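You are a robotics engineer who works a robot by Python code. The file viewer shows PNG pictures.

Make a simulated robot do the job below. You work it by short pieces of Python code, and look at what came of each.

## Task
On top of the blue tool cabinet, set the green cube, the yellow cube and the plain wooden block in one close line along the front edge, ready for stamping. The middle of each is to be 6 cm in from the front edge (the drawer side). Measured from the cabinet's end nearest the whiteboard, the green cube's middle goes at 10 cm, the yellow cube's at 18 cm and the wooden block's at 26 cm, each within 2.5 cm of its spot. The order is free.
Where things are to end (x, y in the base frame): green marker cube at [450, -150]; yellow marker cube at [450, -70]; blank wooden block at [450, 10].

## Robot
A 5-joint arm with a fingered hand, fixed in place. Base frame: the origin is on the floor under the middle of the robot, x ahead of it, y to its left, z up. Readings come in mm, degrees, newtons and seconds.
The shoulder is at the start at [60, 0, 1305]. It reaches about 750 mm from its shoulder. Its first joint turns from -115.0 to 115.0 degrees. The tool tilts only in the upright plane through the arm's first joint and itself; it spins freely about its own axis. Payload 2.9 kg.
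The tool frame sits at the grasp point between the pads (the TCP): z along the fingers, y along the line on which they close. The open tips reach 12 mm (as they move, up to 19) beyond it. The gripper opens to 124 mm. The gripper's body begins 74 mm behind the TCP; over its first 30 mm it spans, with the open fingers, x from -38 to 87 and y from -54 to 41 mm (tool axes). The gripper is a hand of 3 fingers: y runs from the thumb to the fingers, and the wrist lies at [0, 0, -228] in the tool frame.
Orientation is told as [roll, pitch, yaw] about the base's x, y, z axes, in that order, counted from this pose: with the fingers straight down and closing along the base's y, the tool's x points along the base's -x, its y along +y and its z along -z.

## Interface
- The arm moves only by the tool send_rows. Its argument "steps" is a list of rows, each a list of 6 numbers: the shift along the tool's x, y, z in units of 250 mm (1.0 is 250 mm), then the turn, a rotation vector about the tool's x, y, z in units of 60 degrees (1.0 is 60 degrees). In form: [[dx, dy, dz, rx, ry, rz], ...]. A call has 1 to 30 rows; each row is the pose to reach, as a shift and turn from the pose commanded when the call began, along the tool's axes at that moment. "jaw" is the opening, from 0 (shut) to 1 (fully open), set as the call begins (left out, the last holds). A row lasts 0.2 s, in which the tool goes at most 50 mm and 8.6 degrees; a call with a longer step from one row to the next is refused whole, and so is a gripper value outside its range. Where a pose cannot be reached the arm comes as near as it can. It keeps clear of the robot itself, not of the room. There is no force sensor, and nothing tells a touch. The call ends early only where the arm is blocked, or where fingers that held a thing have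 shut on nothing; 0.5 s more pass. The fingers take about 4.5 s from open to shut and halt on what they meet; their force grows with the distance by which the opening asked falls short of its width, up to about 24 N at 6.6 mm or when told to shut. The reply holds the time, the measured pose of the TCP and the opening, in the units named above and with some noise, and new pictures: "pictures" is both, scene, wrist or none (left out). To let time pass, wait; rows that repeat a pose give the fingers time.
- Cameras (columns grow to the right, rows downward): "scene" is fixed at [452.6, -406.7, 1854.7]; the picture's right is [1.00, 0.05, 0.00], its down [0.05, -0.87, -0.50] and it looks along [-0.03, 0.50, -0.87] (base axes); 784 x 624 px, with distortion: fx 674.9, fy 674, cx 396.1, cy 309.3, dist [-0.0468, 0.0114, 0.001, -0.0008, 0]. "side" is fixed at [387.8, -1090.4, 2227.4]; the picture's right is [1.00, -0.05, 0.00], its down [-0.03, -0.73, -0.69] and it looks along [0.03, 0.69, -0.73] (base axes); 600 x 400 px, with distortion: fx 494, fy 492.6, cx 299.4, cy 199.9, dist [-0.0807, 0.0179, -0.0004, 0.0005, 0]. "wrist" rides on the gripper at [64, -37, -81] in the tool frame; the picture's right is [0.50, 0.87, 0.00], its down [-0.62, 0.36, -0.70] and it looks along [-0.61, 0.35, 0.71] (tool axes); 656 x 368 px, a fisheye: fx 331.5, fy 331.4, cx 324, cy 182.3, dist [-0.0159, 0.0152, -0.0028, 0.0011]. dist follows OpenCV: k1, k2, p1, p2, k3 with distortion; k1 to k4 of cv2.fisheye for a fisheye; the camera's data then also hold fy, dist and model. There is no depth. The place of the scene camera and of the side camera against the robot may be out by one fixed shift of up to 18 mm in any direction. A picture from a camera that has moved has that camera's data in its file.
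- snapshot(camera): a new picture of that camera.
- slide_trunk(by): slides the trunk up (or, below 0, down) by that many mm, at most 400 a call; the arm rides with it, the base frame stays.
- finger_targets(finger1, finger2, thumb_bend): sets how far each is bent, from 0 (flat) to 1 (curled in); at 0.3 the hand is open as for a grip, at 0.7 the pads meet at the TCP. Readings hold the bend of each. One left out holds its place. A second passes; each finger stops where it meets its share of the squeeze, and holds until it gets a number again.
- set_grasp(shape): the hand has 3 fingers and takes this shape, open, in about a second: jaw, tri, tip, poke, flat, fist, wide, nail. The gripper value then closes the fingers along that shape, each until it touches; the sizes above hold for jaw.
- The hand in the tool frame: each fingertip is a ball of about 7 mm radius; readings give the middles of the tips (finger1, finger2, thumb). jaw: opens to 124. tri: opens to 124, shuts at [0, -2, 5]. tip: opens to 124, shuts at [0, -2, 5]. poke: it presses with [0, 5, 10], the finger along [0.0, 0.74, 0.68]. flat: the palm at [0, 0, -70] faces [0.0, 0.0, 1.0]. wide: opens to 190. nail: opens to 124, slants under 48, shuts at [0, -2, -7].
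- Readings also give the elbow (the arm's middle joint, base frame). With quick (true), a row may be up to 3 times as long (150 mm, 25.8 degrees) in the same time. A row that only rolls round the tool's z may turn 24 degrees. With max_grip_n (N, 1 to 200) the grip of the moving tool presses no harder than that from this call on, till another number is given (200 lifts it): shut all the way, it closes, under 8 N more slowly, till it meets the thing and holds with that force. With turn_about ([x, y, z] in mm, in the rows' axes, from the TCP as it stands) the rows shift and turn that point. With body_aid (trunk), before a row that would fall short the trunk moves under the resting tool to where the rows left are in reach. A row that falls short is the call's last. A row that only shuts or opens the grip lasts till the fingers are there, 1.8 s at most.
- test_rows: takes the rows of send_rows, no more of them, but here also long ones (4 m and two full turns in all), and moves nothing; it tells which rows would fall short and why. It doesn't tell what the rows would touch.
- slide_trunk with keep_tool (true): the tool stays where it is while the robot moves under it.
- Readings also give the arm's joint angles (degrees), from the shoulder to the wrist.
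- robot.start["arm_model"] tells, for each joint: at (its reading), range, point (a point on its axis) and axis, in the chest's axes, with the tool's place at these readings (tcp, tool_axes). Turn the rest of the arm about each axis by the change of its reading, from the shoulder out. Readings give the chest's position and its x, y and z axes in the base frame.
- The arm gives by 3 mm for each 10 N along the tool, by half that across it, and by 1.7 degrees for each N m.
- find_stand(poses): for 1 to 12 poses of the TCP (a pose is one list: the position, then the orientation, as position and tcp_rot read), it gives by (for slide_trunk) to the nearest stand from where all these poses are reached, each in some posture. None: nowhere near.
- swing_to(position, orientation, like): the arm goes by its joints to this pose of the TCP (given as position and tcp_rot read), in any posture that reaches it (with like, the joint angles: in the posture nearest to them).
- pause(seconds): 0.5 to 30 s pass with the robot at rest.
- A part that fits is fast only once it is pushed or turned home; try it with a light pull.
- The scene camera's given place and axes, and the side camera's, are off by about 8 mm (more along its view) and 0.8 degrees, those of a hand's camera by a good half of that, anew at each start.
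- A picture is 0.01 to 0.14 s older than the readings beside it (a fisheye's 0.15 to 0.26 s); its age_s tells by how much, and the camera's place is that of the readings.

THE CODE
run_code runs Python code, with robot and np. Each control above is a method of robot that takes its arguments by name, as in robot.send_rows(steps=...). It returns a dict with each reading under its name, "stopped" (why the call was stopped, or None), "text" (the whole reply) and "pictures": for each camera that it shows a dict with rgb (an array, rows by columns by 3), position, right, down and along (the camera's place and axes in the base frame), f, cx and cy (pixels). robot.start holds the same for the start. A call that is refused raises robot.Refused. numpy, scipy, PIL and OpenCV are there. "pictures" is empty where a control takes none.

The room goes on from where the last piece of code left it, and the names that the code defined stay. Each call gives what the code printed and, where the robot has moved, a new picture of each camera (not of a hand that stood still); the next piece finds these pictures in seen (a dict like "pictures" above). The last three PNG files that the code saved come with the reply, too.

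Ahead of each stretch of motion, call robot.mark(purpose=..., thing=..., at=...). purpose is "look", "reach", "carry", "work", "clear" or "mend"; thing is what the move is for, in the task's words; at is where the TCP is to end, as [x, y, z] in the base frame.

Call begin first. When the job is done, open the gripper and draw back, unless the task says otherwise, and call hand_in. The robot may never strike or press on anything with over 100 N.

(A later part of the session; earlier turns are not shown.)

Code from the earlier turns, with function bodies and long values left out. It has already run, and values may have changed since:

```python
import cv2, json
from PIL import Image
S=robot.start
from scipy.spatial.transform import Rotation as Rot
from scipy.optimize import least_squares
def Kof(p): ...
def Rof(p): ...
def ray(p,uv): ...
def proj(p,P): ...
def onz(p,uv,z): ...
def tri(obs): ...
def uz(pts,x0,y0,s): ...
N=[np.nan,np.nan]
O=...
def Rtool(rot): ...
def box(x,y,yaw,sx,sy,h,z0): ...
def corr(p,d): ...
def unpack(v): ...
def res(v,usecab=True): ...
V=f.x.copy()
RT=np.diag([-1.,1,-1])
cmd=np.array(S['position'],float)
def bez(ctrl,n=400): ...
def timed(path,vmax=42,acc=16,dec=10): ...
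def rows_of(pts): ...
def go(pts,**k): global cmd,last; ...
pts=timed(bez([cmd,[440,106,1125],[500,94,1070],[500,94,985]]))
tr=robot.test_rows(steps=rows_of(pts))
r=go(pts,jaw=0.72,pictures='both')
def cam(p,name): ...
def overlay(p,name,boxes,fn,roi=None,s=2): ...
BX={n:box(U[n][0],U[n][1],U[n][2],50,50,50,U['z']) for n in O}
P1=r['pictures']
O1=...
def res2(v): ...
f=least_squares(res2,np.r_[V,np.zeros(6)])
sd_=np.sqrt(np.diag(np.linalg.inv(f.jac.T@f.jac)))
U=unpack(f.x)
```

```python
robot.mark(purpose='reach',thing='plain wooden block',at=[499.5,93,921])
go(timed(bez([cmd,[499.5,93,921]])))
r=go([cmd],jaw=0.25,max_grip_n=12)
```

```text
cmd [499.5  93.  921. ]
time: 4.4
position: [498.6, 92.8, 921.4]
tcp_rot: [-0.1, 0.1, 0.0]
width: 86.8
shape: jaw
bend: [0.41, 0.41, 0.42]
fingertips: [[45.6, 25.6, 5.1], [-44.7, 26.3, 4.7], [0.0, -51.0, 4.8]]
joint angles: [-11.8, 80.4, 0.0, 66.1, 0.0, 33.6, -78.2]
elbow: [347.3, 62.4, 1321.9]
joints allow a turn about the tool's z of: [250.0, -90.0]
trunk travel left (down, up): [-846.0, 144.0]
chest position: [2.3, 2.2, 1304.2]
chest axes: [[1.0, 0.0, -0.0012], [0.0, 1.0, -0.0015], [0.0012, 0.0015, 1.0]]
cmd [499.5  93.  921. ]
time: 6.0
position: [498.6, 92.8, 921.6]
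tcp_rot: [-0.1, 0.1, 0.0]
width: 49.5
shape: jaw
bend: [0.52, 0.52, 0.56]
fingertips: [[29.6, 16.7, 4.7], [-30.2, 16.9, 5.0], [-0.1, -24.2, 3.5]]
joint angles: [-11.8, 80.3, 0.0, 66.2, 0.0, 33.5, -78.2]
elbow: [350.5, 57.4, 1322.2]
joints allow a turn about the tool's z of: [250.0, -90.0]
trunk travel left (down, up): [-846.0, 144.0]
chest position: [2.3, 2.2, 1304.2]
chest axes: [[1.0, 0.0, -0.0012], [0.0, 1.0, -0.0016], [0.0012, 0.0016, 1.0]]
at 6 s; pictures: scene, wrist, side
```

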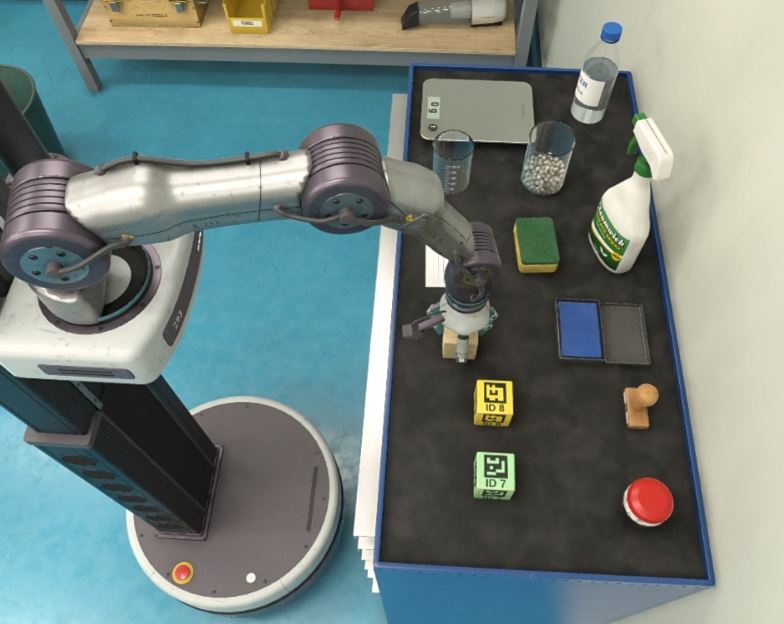

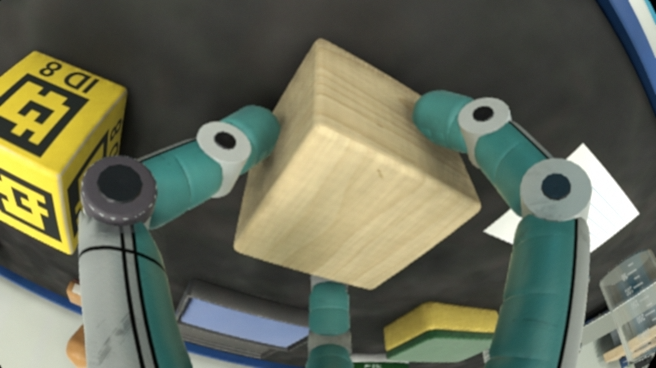

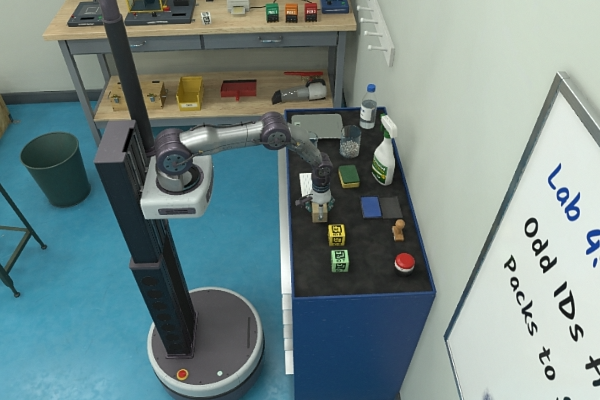

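```python
def arc(a,b,h):
    a=np.array(a,float);b=np.array(b,float);up=np.array([0,0,h])
    return bez([a,a+up*.7,a+up,b+up,b+up*.7,b])
tgt=[450.5,4.3,920.7]
robot.mark(purpose='carry',thing='plain wooden block',at=tgt)
r=go(timed(arc(cmd,tgt,42),vmax=30,acc=10,dec=6))
```

```text
cmd [450.5   4.3 920.7]
time: 8.3
position: [450.1, 3.5, 921.4]
tcp_rot: [-0.1, 0.1, 0.0]
width: 49.2
shape: jaw
bend: [0.52, 0.52, 0.57]
fingertips: [[29.6, 16.7, 4.7], [-30.2, 16.9, 5.0], [-0.1, -24.2, 3.5]]
joint angles: [-0.4, 73.4, 0.0, 89.4, 0.0, 17.2, -89.6]
elbow: [353.8, 0.7, 1359.8]
joints allow a turn about the tool's z of: [260.0, -80.0]
trunk travel left (down, up): [-846.0, 144.0]
chest position: [1.8, 1.5, 1304.2]
chest axes: [[1.0, 0.0, -0.0011], [0.0, 1.0, -0.0011], [0.0011, 0.0011, 1.0]]
at 8 s; pictures: scene, wrist, side
```

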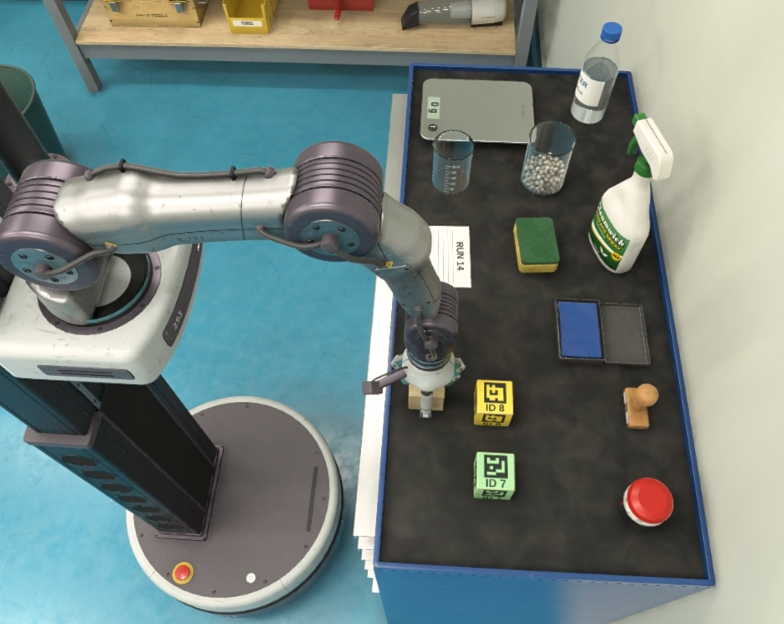

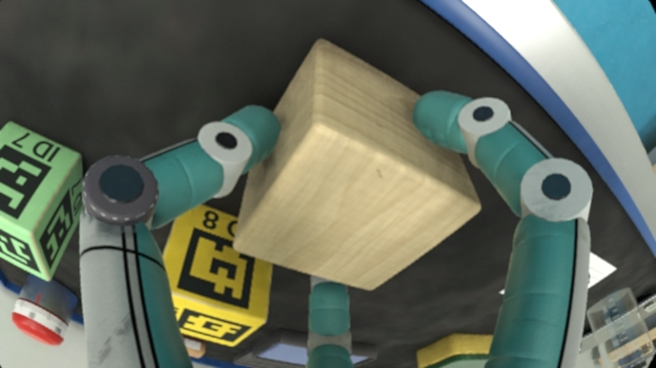

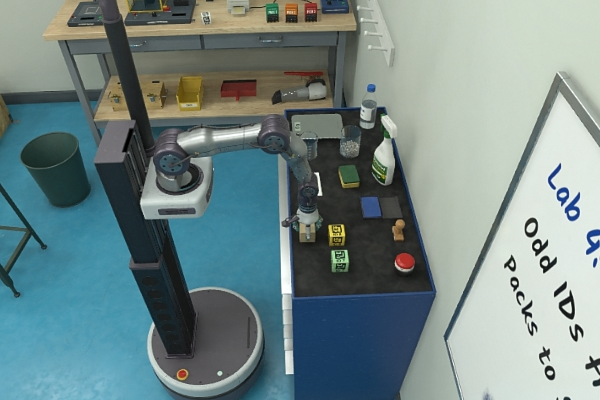

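```python
def hop(a,b,z1=955,zc=995):
    a=np.array(a,float);b=np.array(b,float)
    A=lambda p,z:np.array([p[0],p[1],z])
    return np.r_[bez([a,A(a,z1)],50)[:-1],bez([A(a,z1),A(a,zc),A(b,zc),A(b,z1)])[:-1],bez([A(b,z1),b],50)]
robot.mark(purpose='clear',thing='plain wooden block',at=[float(x) for x in cmd])
r=go([cmd],jaw=0.70)
if r['width']>80:
    g=[549.8,-16.5,921]
    robot.mark(purpose='reach',thing='yellow cube',at=g)
    r=go(timed(hop(cmd,g),vmax=30,acc=12,dec=8))
```

```text
cmd [450.5   4.3 920.7]
time: 9.6
position: [450.2, 3.5, 921.5]
tcp_rot: [-0.1, 0.1, 0.0]
width: 87.8
shape: jaw
bend: [0.42, 0.42, 0.42]
fingertips: [[43.9, 25.3, 5.0], [-44.6, 25.3, 4.5], [-0.2, -49.7, 5.3]]
joint angles: [-0.4, 73.4, 0.0, 89.4, 0.0, 17.2, -89.6]
elbow: [353.8, 0.7, 1359.8]
joints allow a turn about the tool's z of: [260.0, -80.0]
trunk travel left (down, up): [-846.0, 144.0]
chest position: [1.8, 1.5, 1304.2]
chest axes: [[1.0, 0.0, -0.0011], [0.0, 1.0, -0.0011], [0.0011, 0.0011, 1.0]]
cmd [549.8 -16.5 921. ]
time: 11.9
position: [549.3, -18.1, 919.9]
tcp_rot: [-0.1, 0.1, 0.0]
width: 88.2
shape: jaw
bend: [0.42, 0.42, 0.42]
fingertips: [[43.9, 25.3, 5.0], [-44.6, 25.3, 4.5], [-0.2, -49.7, 5.3]]
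joint angles: [2.1, 90.5, 0.0, 39.1, 0.0, 50.4, -92.2]
elbow: [352.9, -10.2, 1268.3]
joints allow a turn about the tool's z of: [260.0, -80.0]
trunk travel left (down, up): [-846.0, 144.0]
chest position: [2.2, 1.4, 1304.2]
chest axes: [[1.0, 0.0, -0.0014], [0.0, 1.0, -0.001], [0.0014, 0.001, 1.0]]
at 12 s; pictures: scene, wrist, side
```

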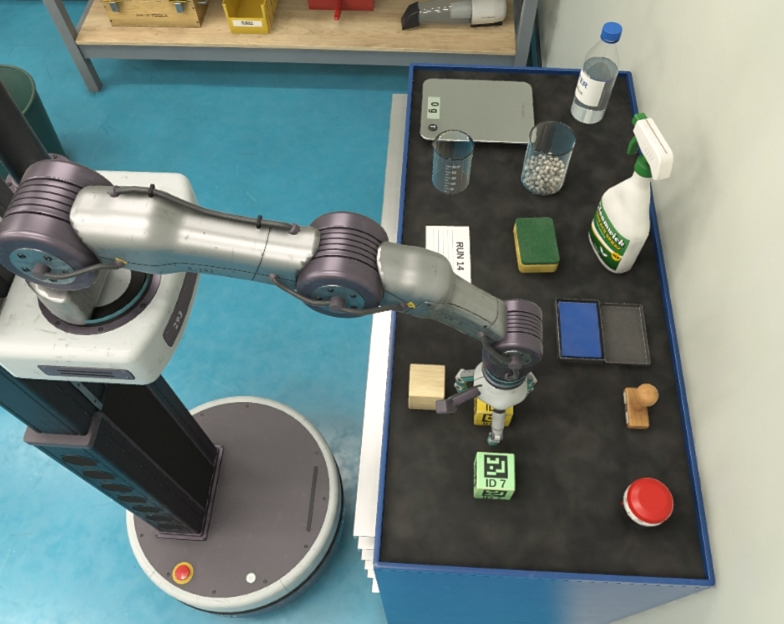

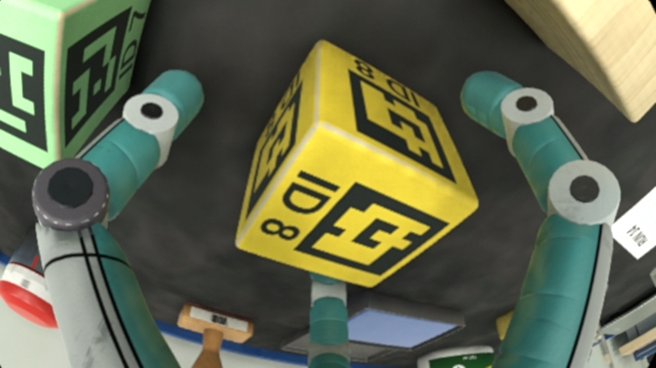

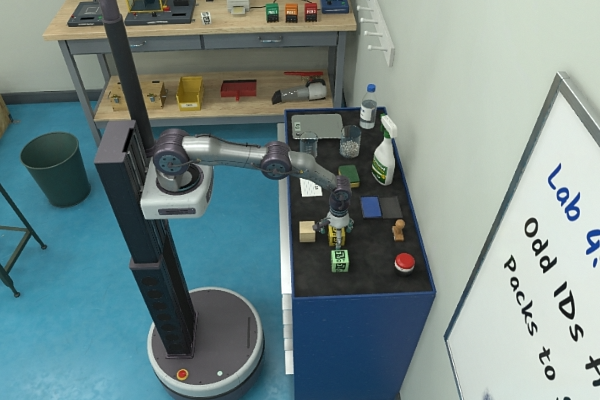

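```python
r=go([cmd],jaw=0.25,max_grip_n=12)
if 44<r['width']<56:
    tgt=[450.5,-75,919.5]
    robot.mark(purpose='carry',thing='yellow cube',at=tgt)
    r=go(timed(hop(cmd,tgt,955,1003),vmax=30,acc=10,dec=6))
```

```text
cmd [549.8 -16.5 921. ]
time: 13.5
position: [549.4, -17.9, 920.0]
tcp_rot: [-0.1, 0.1, 0.0]
width: 50.0
shape: jaw
bend: [0.52, 0.53, 0.56]
fingertips: [[30.5, 18.6, 4.6], [-29.4, 17.3, 5.2], [0.0, -24.4, 2.6]]
joint angles: [2.1, 90.4, 0.0, 39.4, 0.0, 50.2, -92.1]
elbow: [352.9, -10.2, 1268.3]
joints allow a turn about the tool's z of: [260.0, -80.0]
trunk travel left (down, up): [-846.0, 144.0]
chest position: [2.2, 1.4, 1304.2]
chest axes: [[1.0, 0.0, -0.0014], [0.0, 1.0, -0.001], [0.0014, 0.001, 1.0]]
cmd [450.5 -75.  919.5]
time: 16.2
position: [450.3, -76.4, 923.9]
tcp_rot: [-0.1, 0.0, 0.0]
width: 47.7
shape: jaw
bend: [0.52, 0.53, 0.58]
fingertips: [[30.5, 18.6, 4.6], [-29.4, 17.3, 5.2], [0.5, -20.5, 0.7]]
joint angles: [11.2, 74.1, 0.0, 86.5, 0.0, 19.4, -101.2]
elbow: [342.3, -53.6, 1357.3]
joints allow a turn about the tool's z of: [270.0, -70.0]
trunk travel left (down, up): [-846.0, 144.0]
chest position: [0.5, 1.5, 1305.3]
chest axes: [[1.0, 0.0, 0.0], [0.0, 1.0, -0.001], [0.0, 0.001, 1.0]]
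at 16 s; pictures: scene, wrist, side
```

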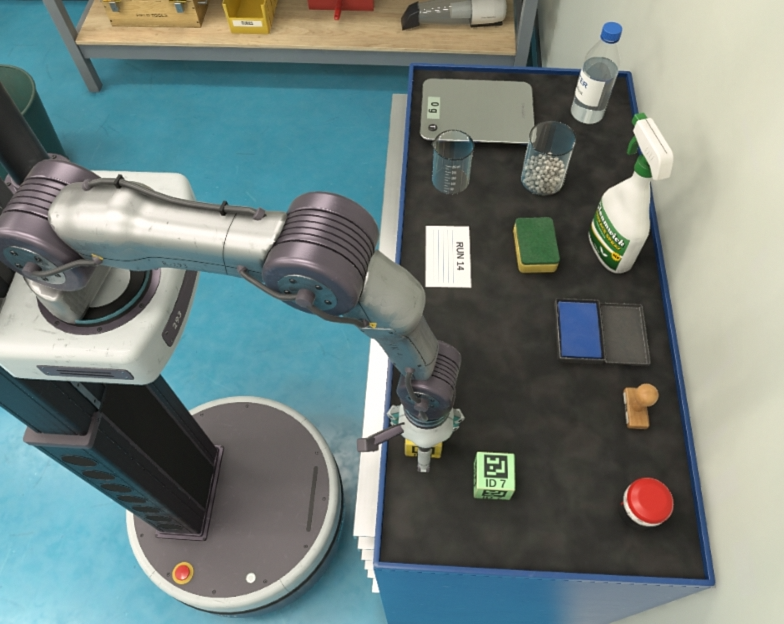

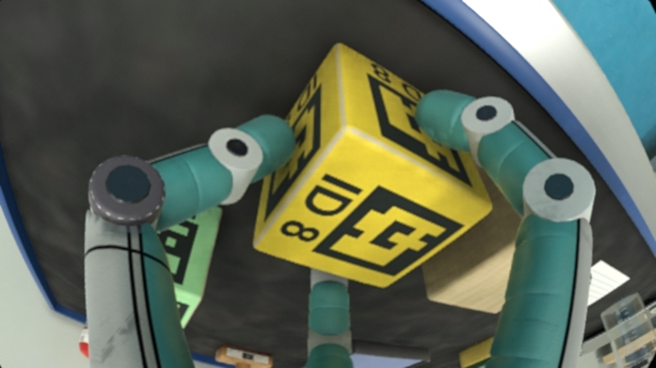

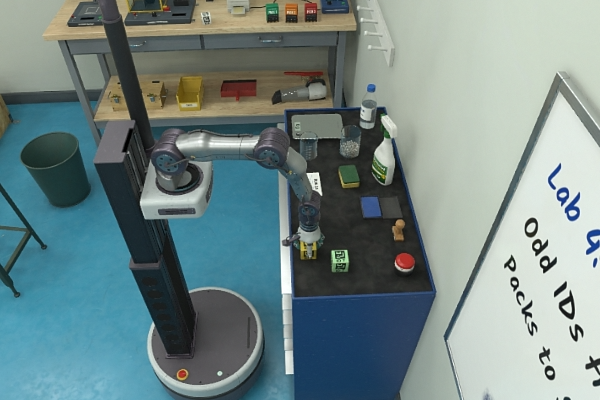

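```python
pw=seen['wrist']; q=cam(pw,'wrist')
Image.fromarray(pw['rgb'][20:330,220:540]).resize((320*3,310*3),Image.BICUBIC).save('a.png')
def fit6(q,uv,c0):
    uv=np.array(uv,float); B=box(0,0,0,50,50,50,-25)
    def rr(v):
        e=proj(q,B@Rot.from_rotvec(np.radians(v[3:])).as_matrix().T+v[:3])-uv; return e[~np.isnan(e)]
    f=least_squares(rr,np.r_[c0,0,0,0.]); return f.x,np.abs(f.fun).max()
print(fit6(q,[(345,126),(252,247),(388,289),(494,208),(338,41),N,N,N],[450,-70,915]))
```

```text
(array([447.9, -65.5, 916.5,   0.4,  -0.1,   0. ]), np.float64(2.200058296499037))
at 16 s; pictures: a.png
```

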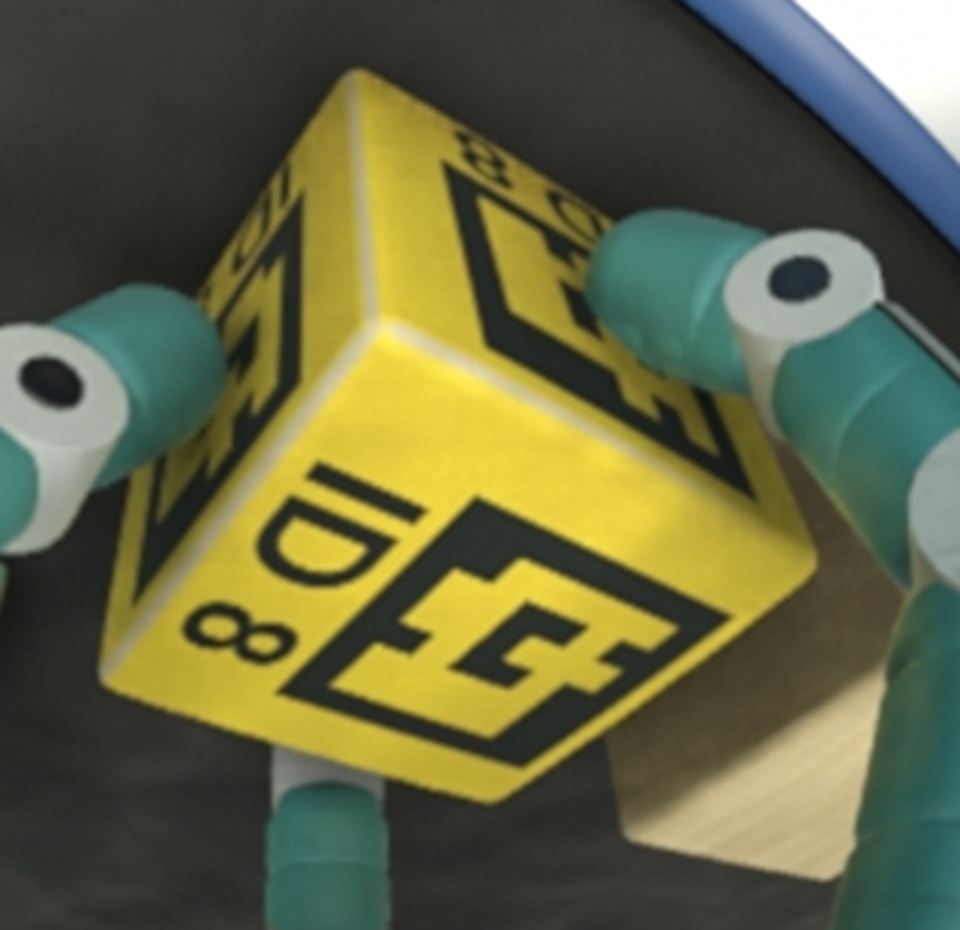

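```python
robot.mark(purpose='clear',thing='yellow cube',at=[float(x) for x in cmd])
r=go([cmd],jaw=0.70)
if r['width']>80:
    g=[549.8,-126,921]
    robot.mark(purpose='reach',thing='green cube',at=g)
    r=go(timed(hop(cmd,g),vmax=30,acc=12,dec=8))
```

```text
cmd [450.5 -75.  919.5]
time: 17.6
position: [450.1, -74.9, 919.9]
tcp_rot: [0.0, 0.1, 0.0]
width: 87.6
shape: jaw
bend: [0.41, 0.42, 0.42]
fingertips: [[43.0, 25.3, 4.7], [-44.0, 24.7, 5.1], [-0.3, -50.4, 5.3]]
joint angles: [11.1, 74.4, 0.0, 86.6, 0.0, 19.0, -101.1]
elbow: [343.9, -56.8, 1352.5]
joints allow a turn about the tool's z of: [270.0, -70.0]
trunk travel left (down, up): [-846.0, 144.0]
chest position: [1.1, 1.9, 1304.9]
chest axes: [[1.0, 0.0, -0.0011], [0.0, 1.0, -0.0007], [0.0011, 0.0007, 1.0]]
cmd [ 549.8 -126.   921. ]
time: 19.8
position: [548.5, -127.1, 931.3]
tcp_rot: [-0.1, 0.1, 0.0]
width: 88.1
shape: jaw
bend: [0.42, 0.42, 0.42]
fingertips: [[43.0, 25.3, 4.7], [-44.0, 24.7, 5.1], [-0.3, -50.4, 5.3]]
joint angles: [14.6, 101.9, 0.0, 9.3, 0.0, 69.0, -104.6]
elbow: [334.0, -72.0, 1210.1]
out of reach, approached as far as the arm can: row 9 (row 9: the arm is stretched; short by 5.0 mm and 0.0 degrees)
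joints allow a turn about the tool's z of: [270.0, -60.0]
trunk travel left (down, up): [-846.0, 144.0]
chest position: [1.7, 0.5, 1303.8]
chest axes: [[1.0, 0.0, -0.0012], [0.0, 1.0, -0.0006], [0.0012, 0.0006, 1.0]]
at 20 s; pictures: scene, wrist, side
```

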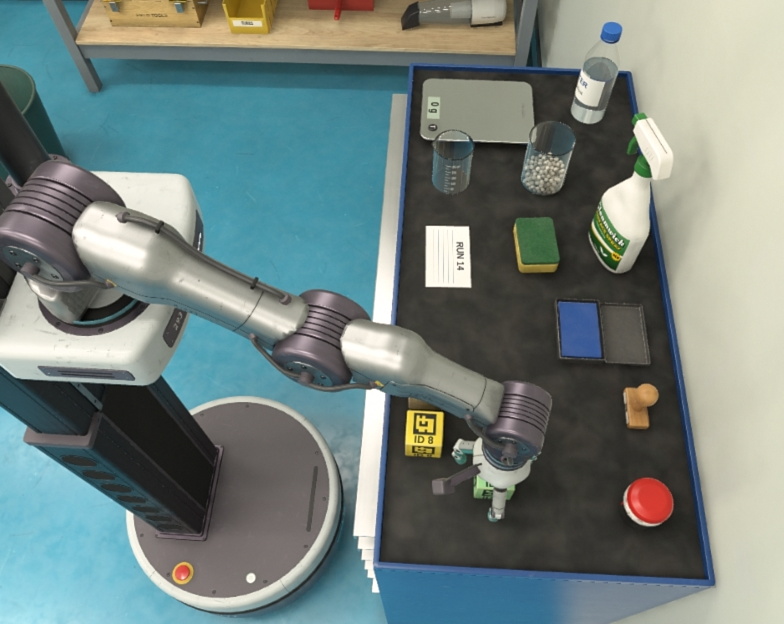

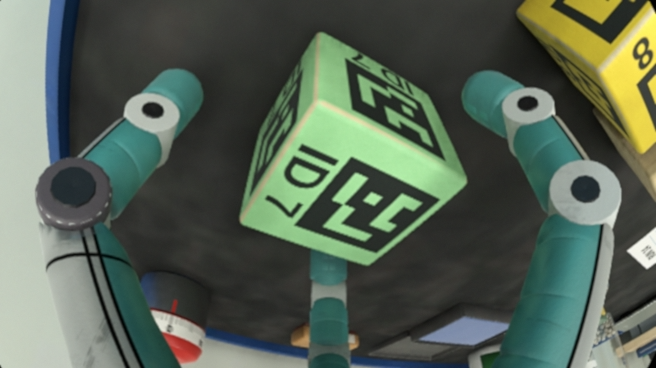

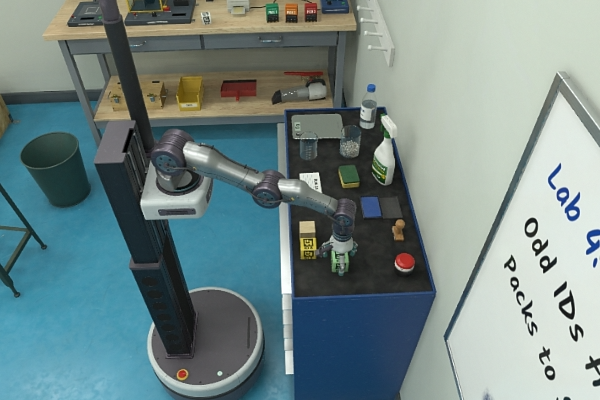

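```python
print(robot.test_rows(steps=[[0,0,0,0,0,0]])['text'])
robot.mark(purpose='reach',thing='green cube',at=[549,-127,921])
r=robot.slide_trunk(by=-10); print(r['text'])
t=robot.test_rows(steps=[[0,0,-0.2,0,0,0]]); print(t['text'])
```

```text
every row is in reach
fingertips at the last pose, as now bent (base frame): [[504.0, -101.0, 926.0], [592.0, -101.0, 926.0], [548.0, -176.0, 926.0]]
time: 20.5
position: [548.6, -127.2, 920.3]
tcp_rot: [-0.1, 0.0, 0.0]
width: 88.1
shape: jaw
bend: [0.42, 0.42, 0.42]
fingertips: [[43.0, 25.3, 4.7], [-44.0, 24.7, 5.1], [-0.3, -50.4, 5.3]]
joint angles: [14.6, 101.9, 0.0, 9.2, 0.0, 68.9, -104.6]
elbow: [330.6, -69.4, 1204.2]
trunk travel left (down, up): [-836.0, 154.0]
chest position: [2.4, -0.3, 1294.7]
chest axes: [[1.0, 0.0, -0.0014], [0.0, 1.0, -0.0006], [0.0014, 0.0006, 1.0]]
every row is in reach
fingertips at the last pose, as now bent (base frame): [[504.0, -101.0, 966.0], [592.0, -101.0, 966.0], [548.0, -176.0, 966.0]]
at 21 s; pictures: scene, wrist, side
```

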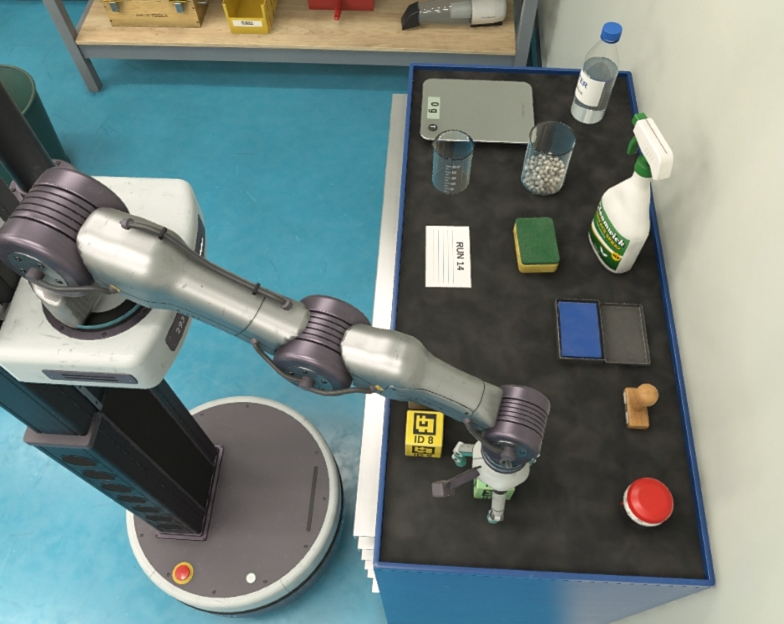

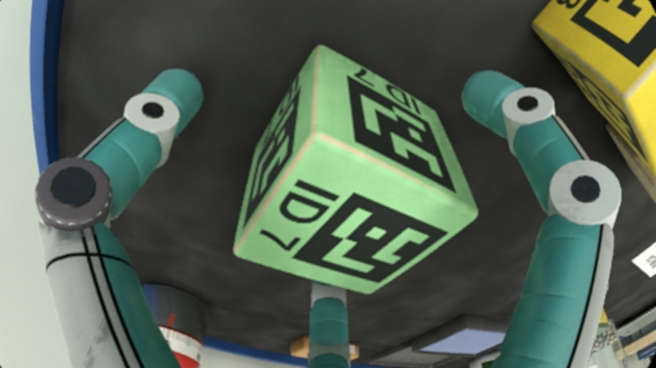

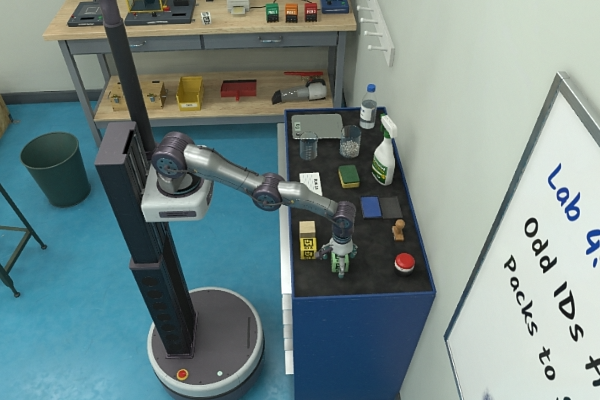

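```python
cmd=np.array([548.3,-126.3,921.])
r=go([cmd],jaw=0.27,max_grip_n=12)
if 44<r['width']<56:
    tgt=[450.5,-157,921.]
    robot.mark(purpose='carry',thing='green cube',at=tgt)
    r=go(timed(arc(cmd,tgt,45),vmax=30,acc=10,dec=6))
```

```text
cmd [ 548.3 -126.3  921. ]
time: 22.1
position: [548.3, -127.2, 920.0]
tcp_rot: [-0.1, 0.0, 0.0]
width: 50.3
shape: jaw
bend: [0.52, 0.52, 0.56]
fingertips: [[30.2, 17.5, 5.4], [-29.8, 17.2, 5.5], [0.7, -26.2, 3.2]]
joint angles: [14.6, 102.0, 0.0, 9.2, 0.0, 68.8, -104.6]
elbow: [334.4, -71.9, 1200.8]
joints allow a turn about the tool's z of: [270.0, -60.0]
trunk travel left (down, up): [-836.0, 154.0]
chest position: [2.3, -0.3, 1295.0]
chest axes: [[1.0, 0.0, -0.0013], [0.0, 1.0, -0.0005], [0.0013, 0.0005, 1.0]]
cmd [ 450.5 -157.   921. ]
time: 24.4
position: [449.4, -156.7, 920.3]
tcp_rot: [0.0, 0.0, 0.1]
width: 50.3
shape: jaw
bend: [0.52, 0.52, 0.56]
fingertips: [[30.2, 17.5, 5.4], [-29.8, 17.2, 5.5], [0.3, -24.7, 2.6]]
joint angles: [22.1, 75.0, 0.0, 79.2, 0.0, 25.7, -112.1]
elbow: [330.0, -107.7, 1339.0]
joints allow a turn about the tool's z of: [280.0, -60.0]
trunk travel left (down, up): [-836.0, 154.0]
chest position: [1.9, 0.8, 1294.9]
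chest axes: [[1.0, 0.0, -0.0011], [0.0, 1.0, -0.0003], [0.0011, 0.0003, 1.0]]
at 24 s; pictures: scene, wrist, side
```

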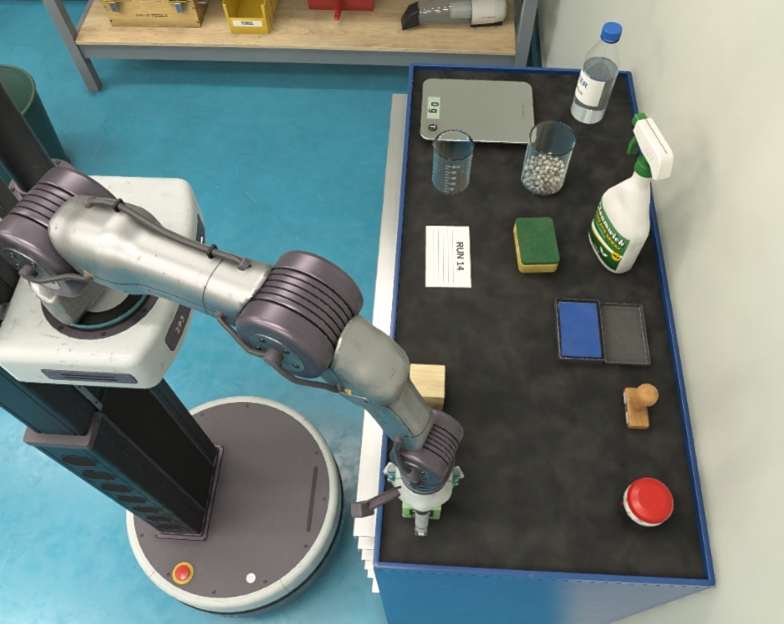

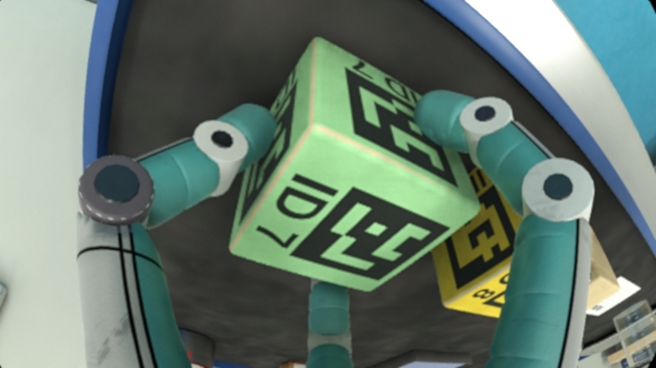

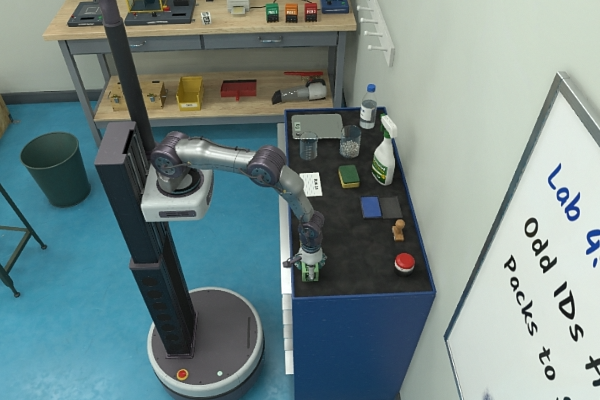

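```python
end=[360,-160,1100]
path=np.r_[bez([cmd,[cmd[0],cmd[1],960]],50)[:-1],bez([[cmd[0],cmd[1],960],[cmd[0],cmd[1],1040],end])]
pts=timed(path,vmax=40,acc=12,dec=10)
t=robot.test_rows(steps=rows_of(pts)); print(t['text'])
robot.mark(purpose='clear',thing='green cube',at=end)
r=go([cmd],jaw=0.70)
if r['width']>80 and 'every row is in reach' in t['text']:
    r=go(pts,jaw=1.0,pictures='both')
    T={'green':(450,-150),'yellow':(450,-70),'wood':(450,10)}
    overlay(r['pictures']['scene'],'scene',[box(*T[n],0,50,50,50,890)[:6] for n in T],'a.png',roi=(360,340,500,590),s=5)
```

```text
every row is in reach
fingertips at the last pose, as now bent (base frame): [[330.0, -143.0, 1094.0], [390.0, -143.0, 1094.0], [360.0, -185.0, 1096.0]]
cmd [ 450.5 -157.   921. ]
time: 25.7
position: [449.4, -156.7, 920.7]
tcp_rot: [0.0, 0.0, 0.1]
width: 86.5
shape: jaw
bend: [0.42, 0.42, 0.43]
fingertips: [[44.2, 24.7, 4.7], [-44.5, 24.5, 5.6], [-0.1, -50.0, 4.8]]
joint angles: [22.1, 75.0, 0.0, 79.3, 0.0, 25.7, -112.1]
elbow: [330.0, -107.7, 1339.0]
joints allow a turn about the tool's z of: [280.0, -60.0]
trunk travel left (down, up): [-836.0, 154.0]
chest position: [1.8, 0.8, 1294.9]
chest axes: [[1.0, 0.0, -0.001], [0.0, 1.0, -0.0003], [0.001, 0.0003, 1.0]]
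cmd [ 360. -160. 1100.]
time: 28.4
position: [359.9, -158.8, 1099.6]
tcp_rot: [0.0, 0.0, 0.1]
width: 123.1
shape: jaw
bend: [0.3, 0.3, 0.3]
fingertips: [[59.3, 33.8, 4.7], [-59.1, 33.7, 5.2], [0.2, -69.3, 5.4]]
joint angles: [28.1, 36.6, 0.0, 114.9, 0.0, 28.4, -118.1]
elbow: [237.1, -92.8, 1512.5]
joints allow a turn about the tool's z of: [290.0, -50.0]
trunk travel left (down, up): [-836.0, 154.0]
chest position: [0.1, 0.6, 1294.1]
chest axes: [[1.0, 0.0, -0.0005], [0.0, 1.0, -0.0004], [0.0005, 0.0004, 1.0]]
at 28 s; pictures: scene, wrist, side, a.png
```

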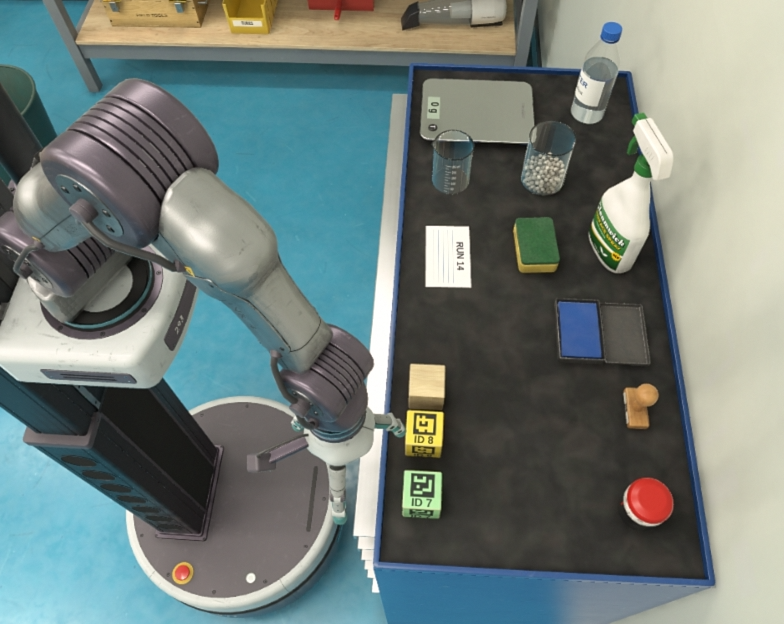

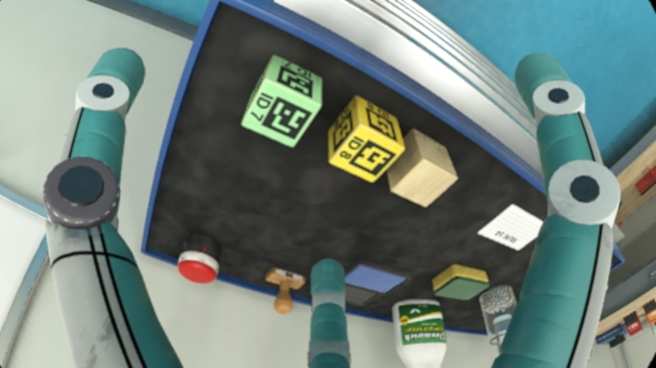

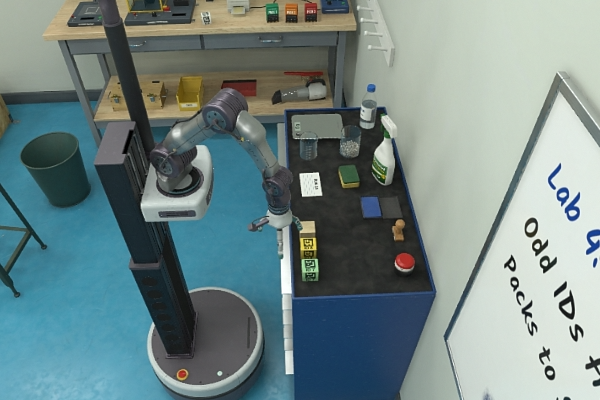

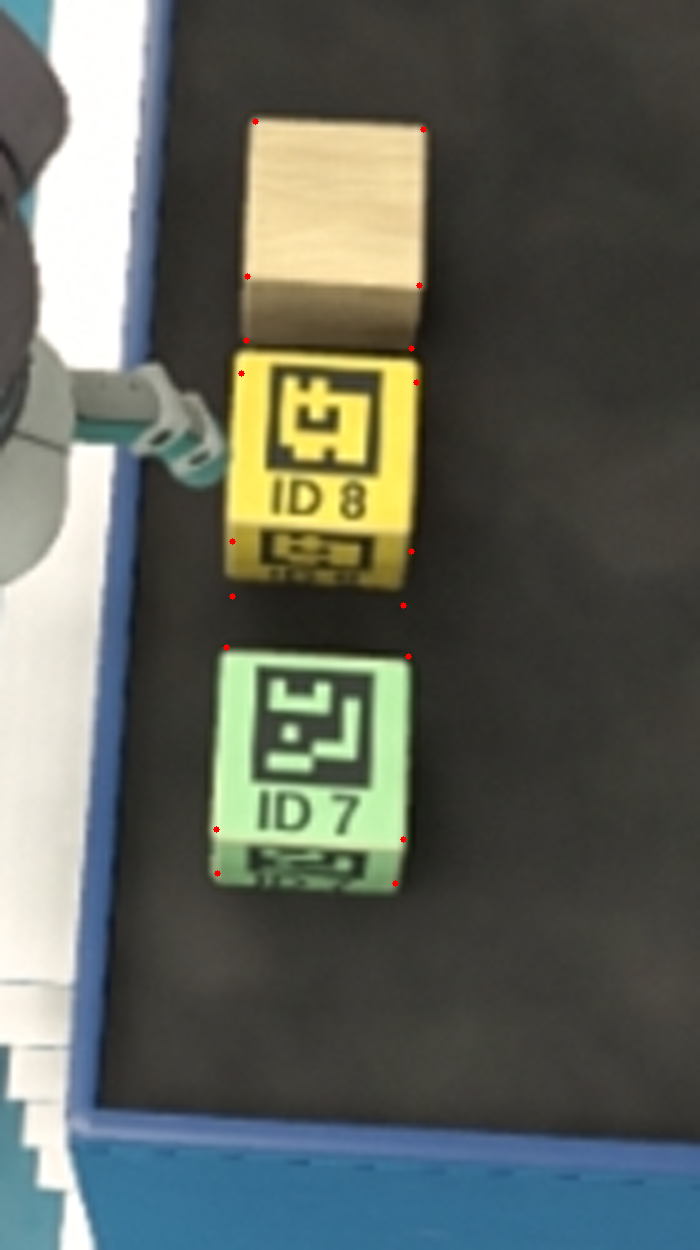

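```python
q=cam(seen['scene'],'scene')
cn=onz(q,uz([(68,1130)],360,340,5),901)[0]; print('corner',cn)
for n,c in {'wood':[(245,280),(423,287),(428,124),(250,116)],'yellow':[(227,519),(414,529),(421,357),(236,350)],'green':[(212,837),(406,844),(412,655),(221,648)]}.items():
    m=onz(q,uz(c,360,340,5),941).mean(0); print(n,m[:2],'from edges',(m-cn)[:2],'error',round(float(np.linalg.norm(m[:2]-T[n])),1))
```

```text
corner [ 389.1 -248.   901. ]
wood [450.2   9.8] from edges [ 61.1 257.9] error 0.2
yellow [449.5 -63.5] from edges [ 60.4 184.5] error 6.5
green [ 449.8 -151.1] from edges [60.8 96.9] error 1.1
at 28 s; pictures: none, as the robot has not moved
```

Request:
hand_in()

```text
Handed in.
```

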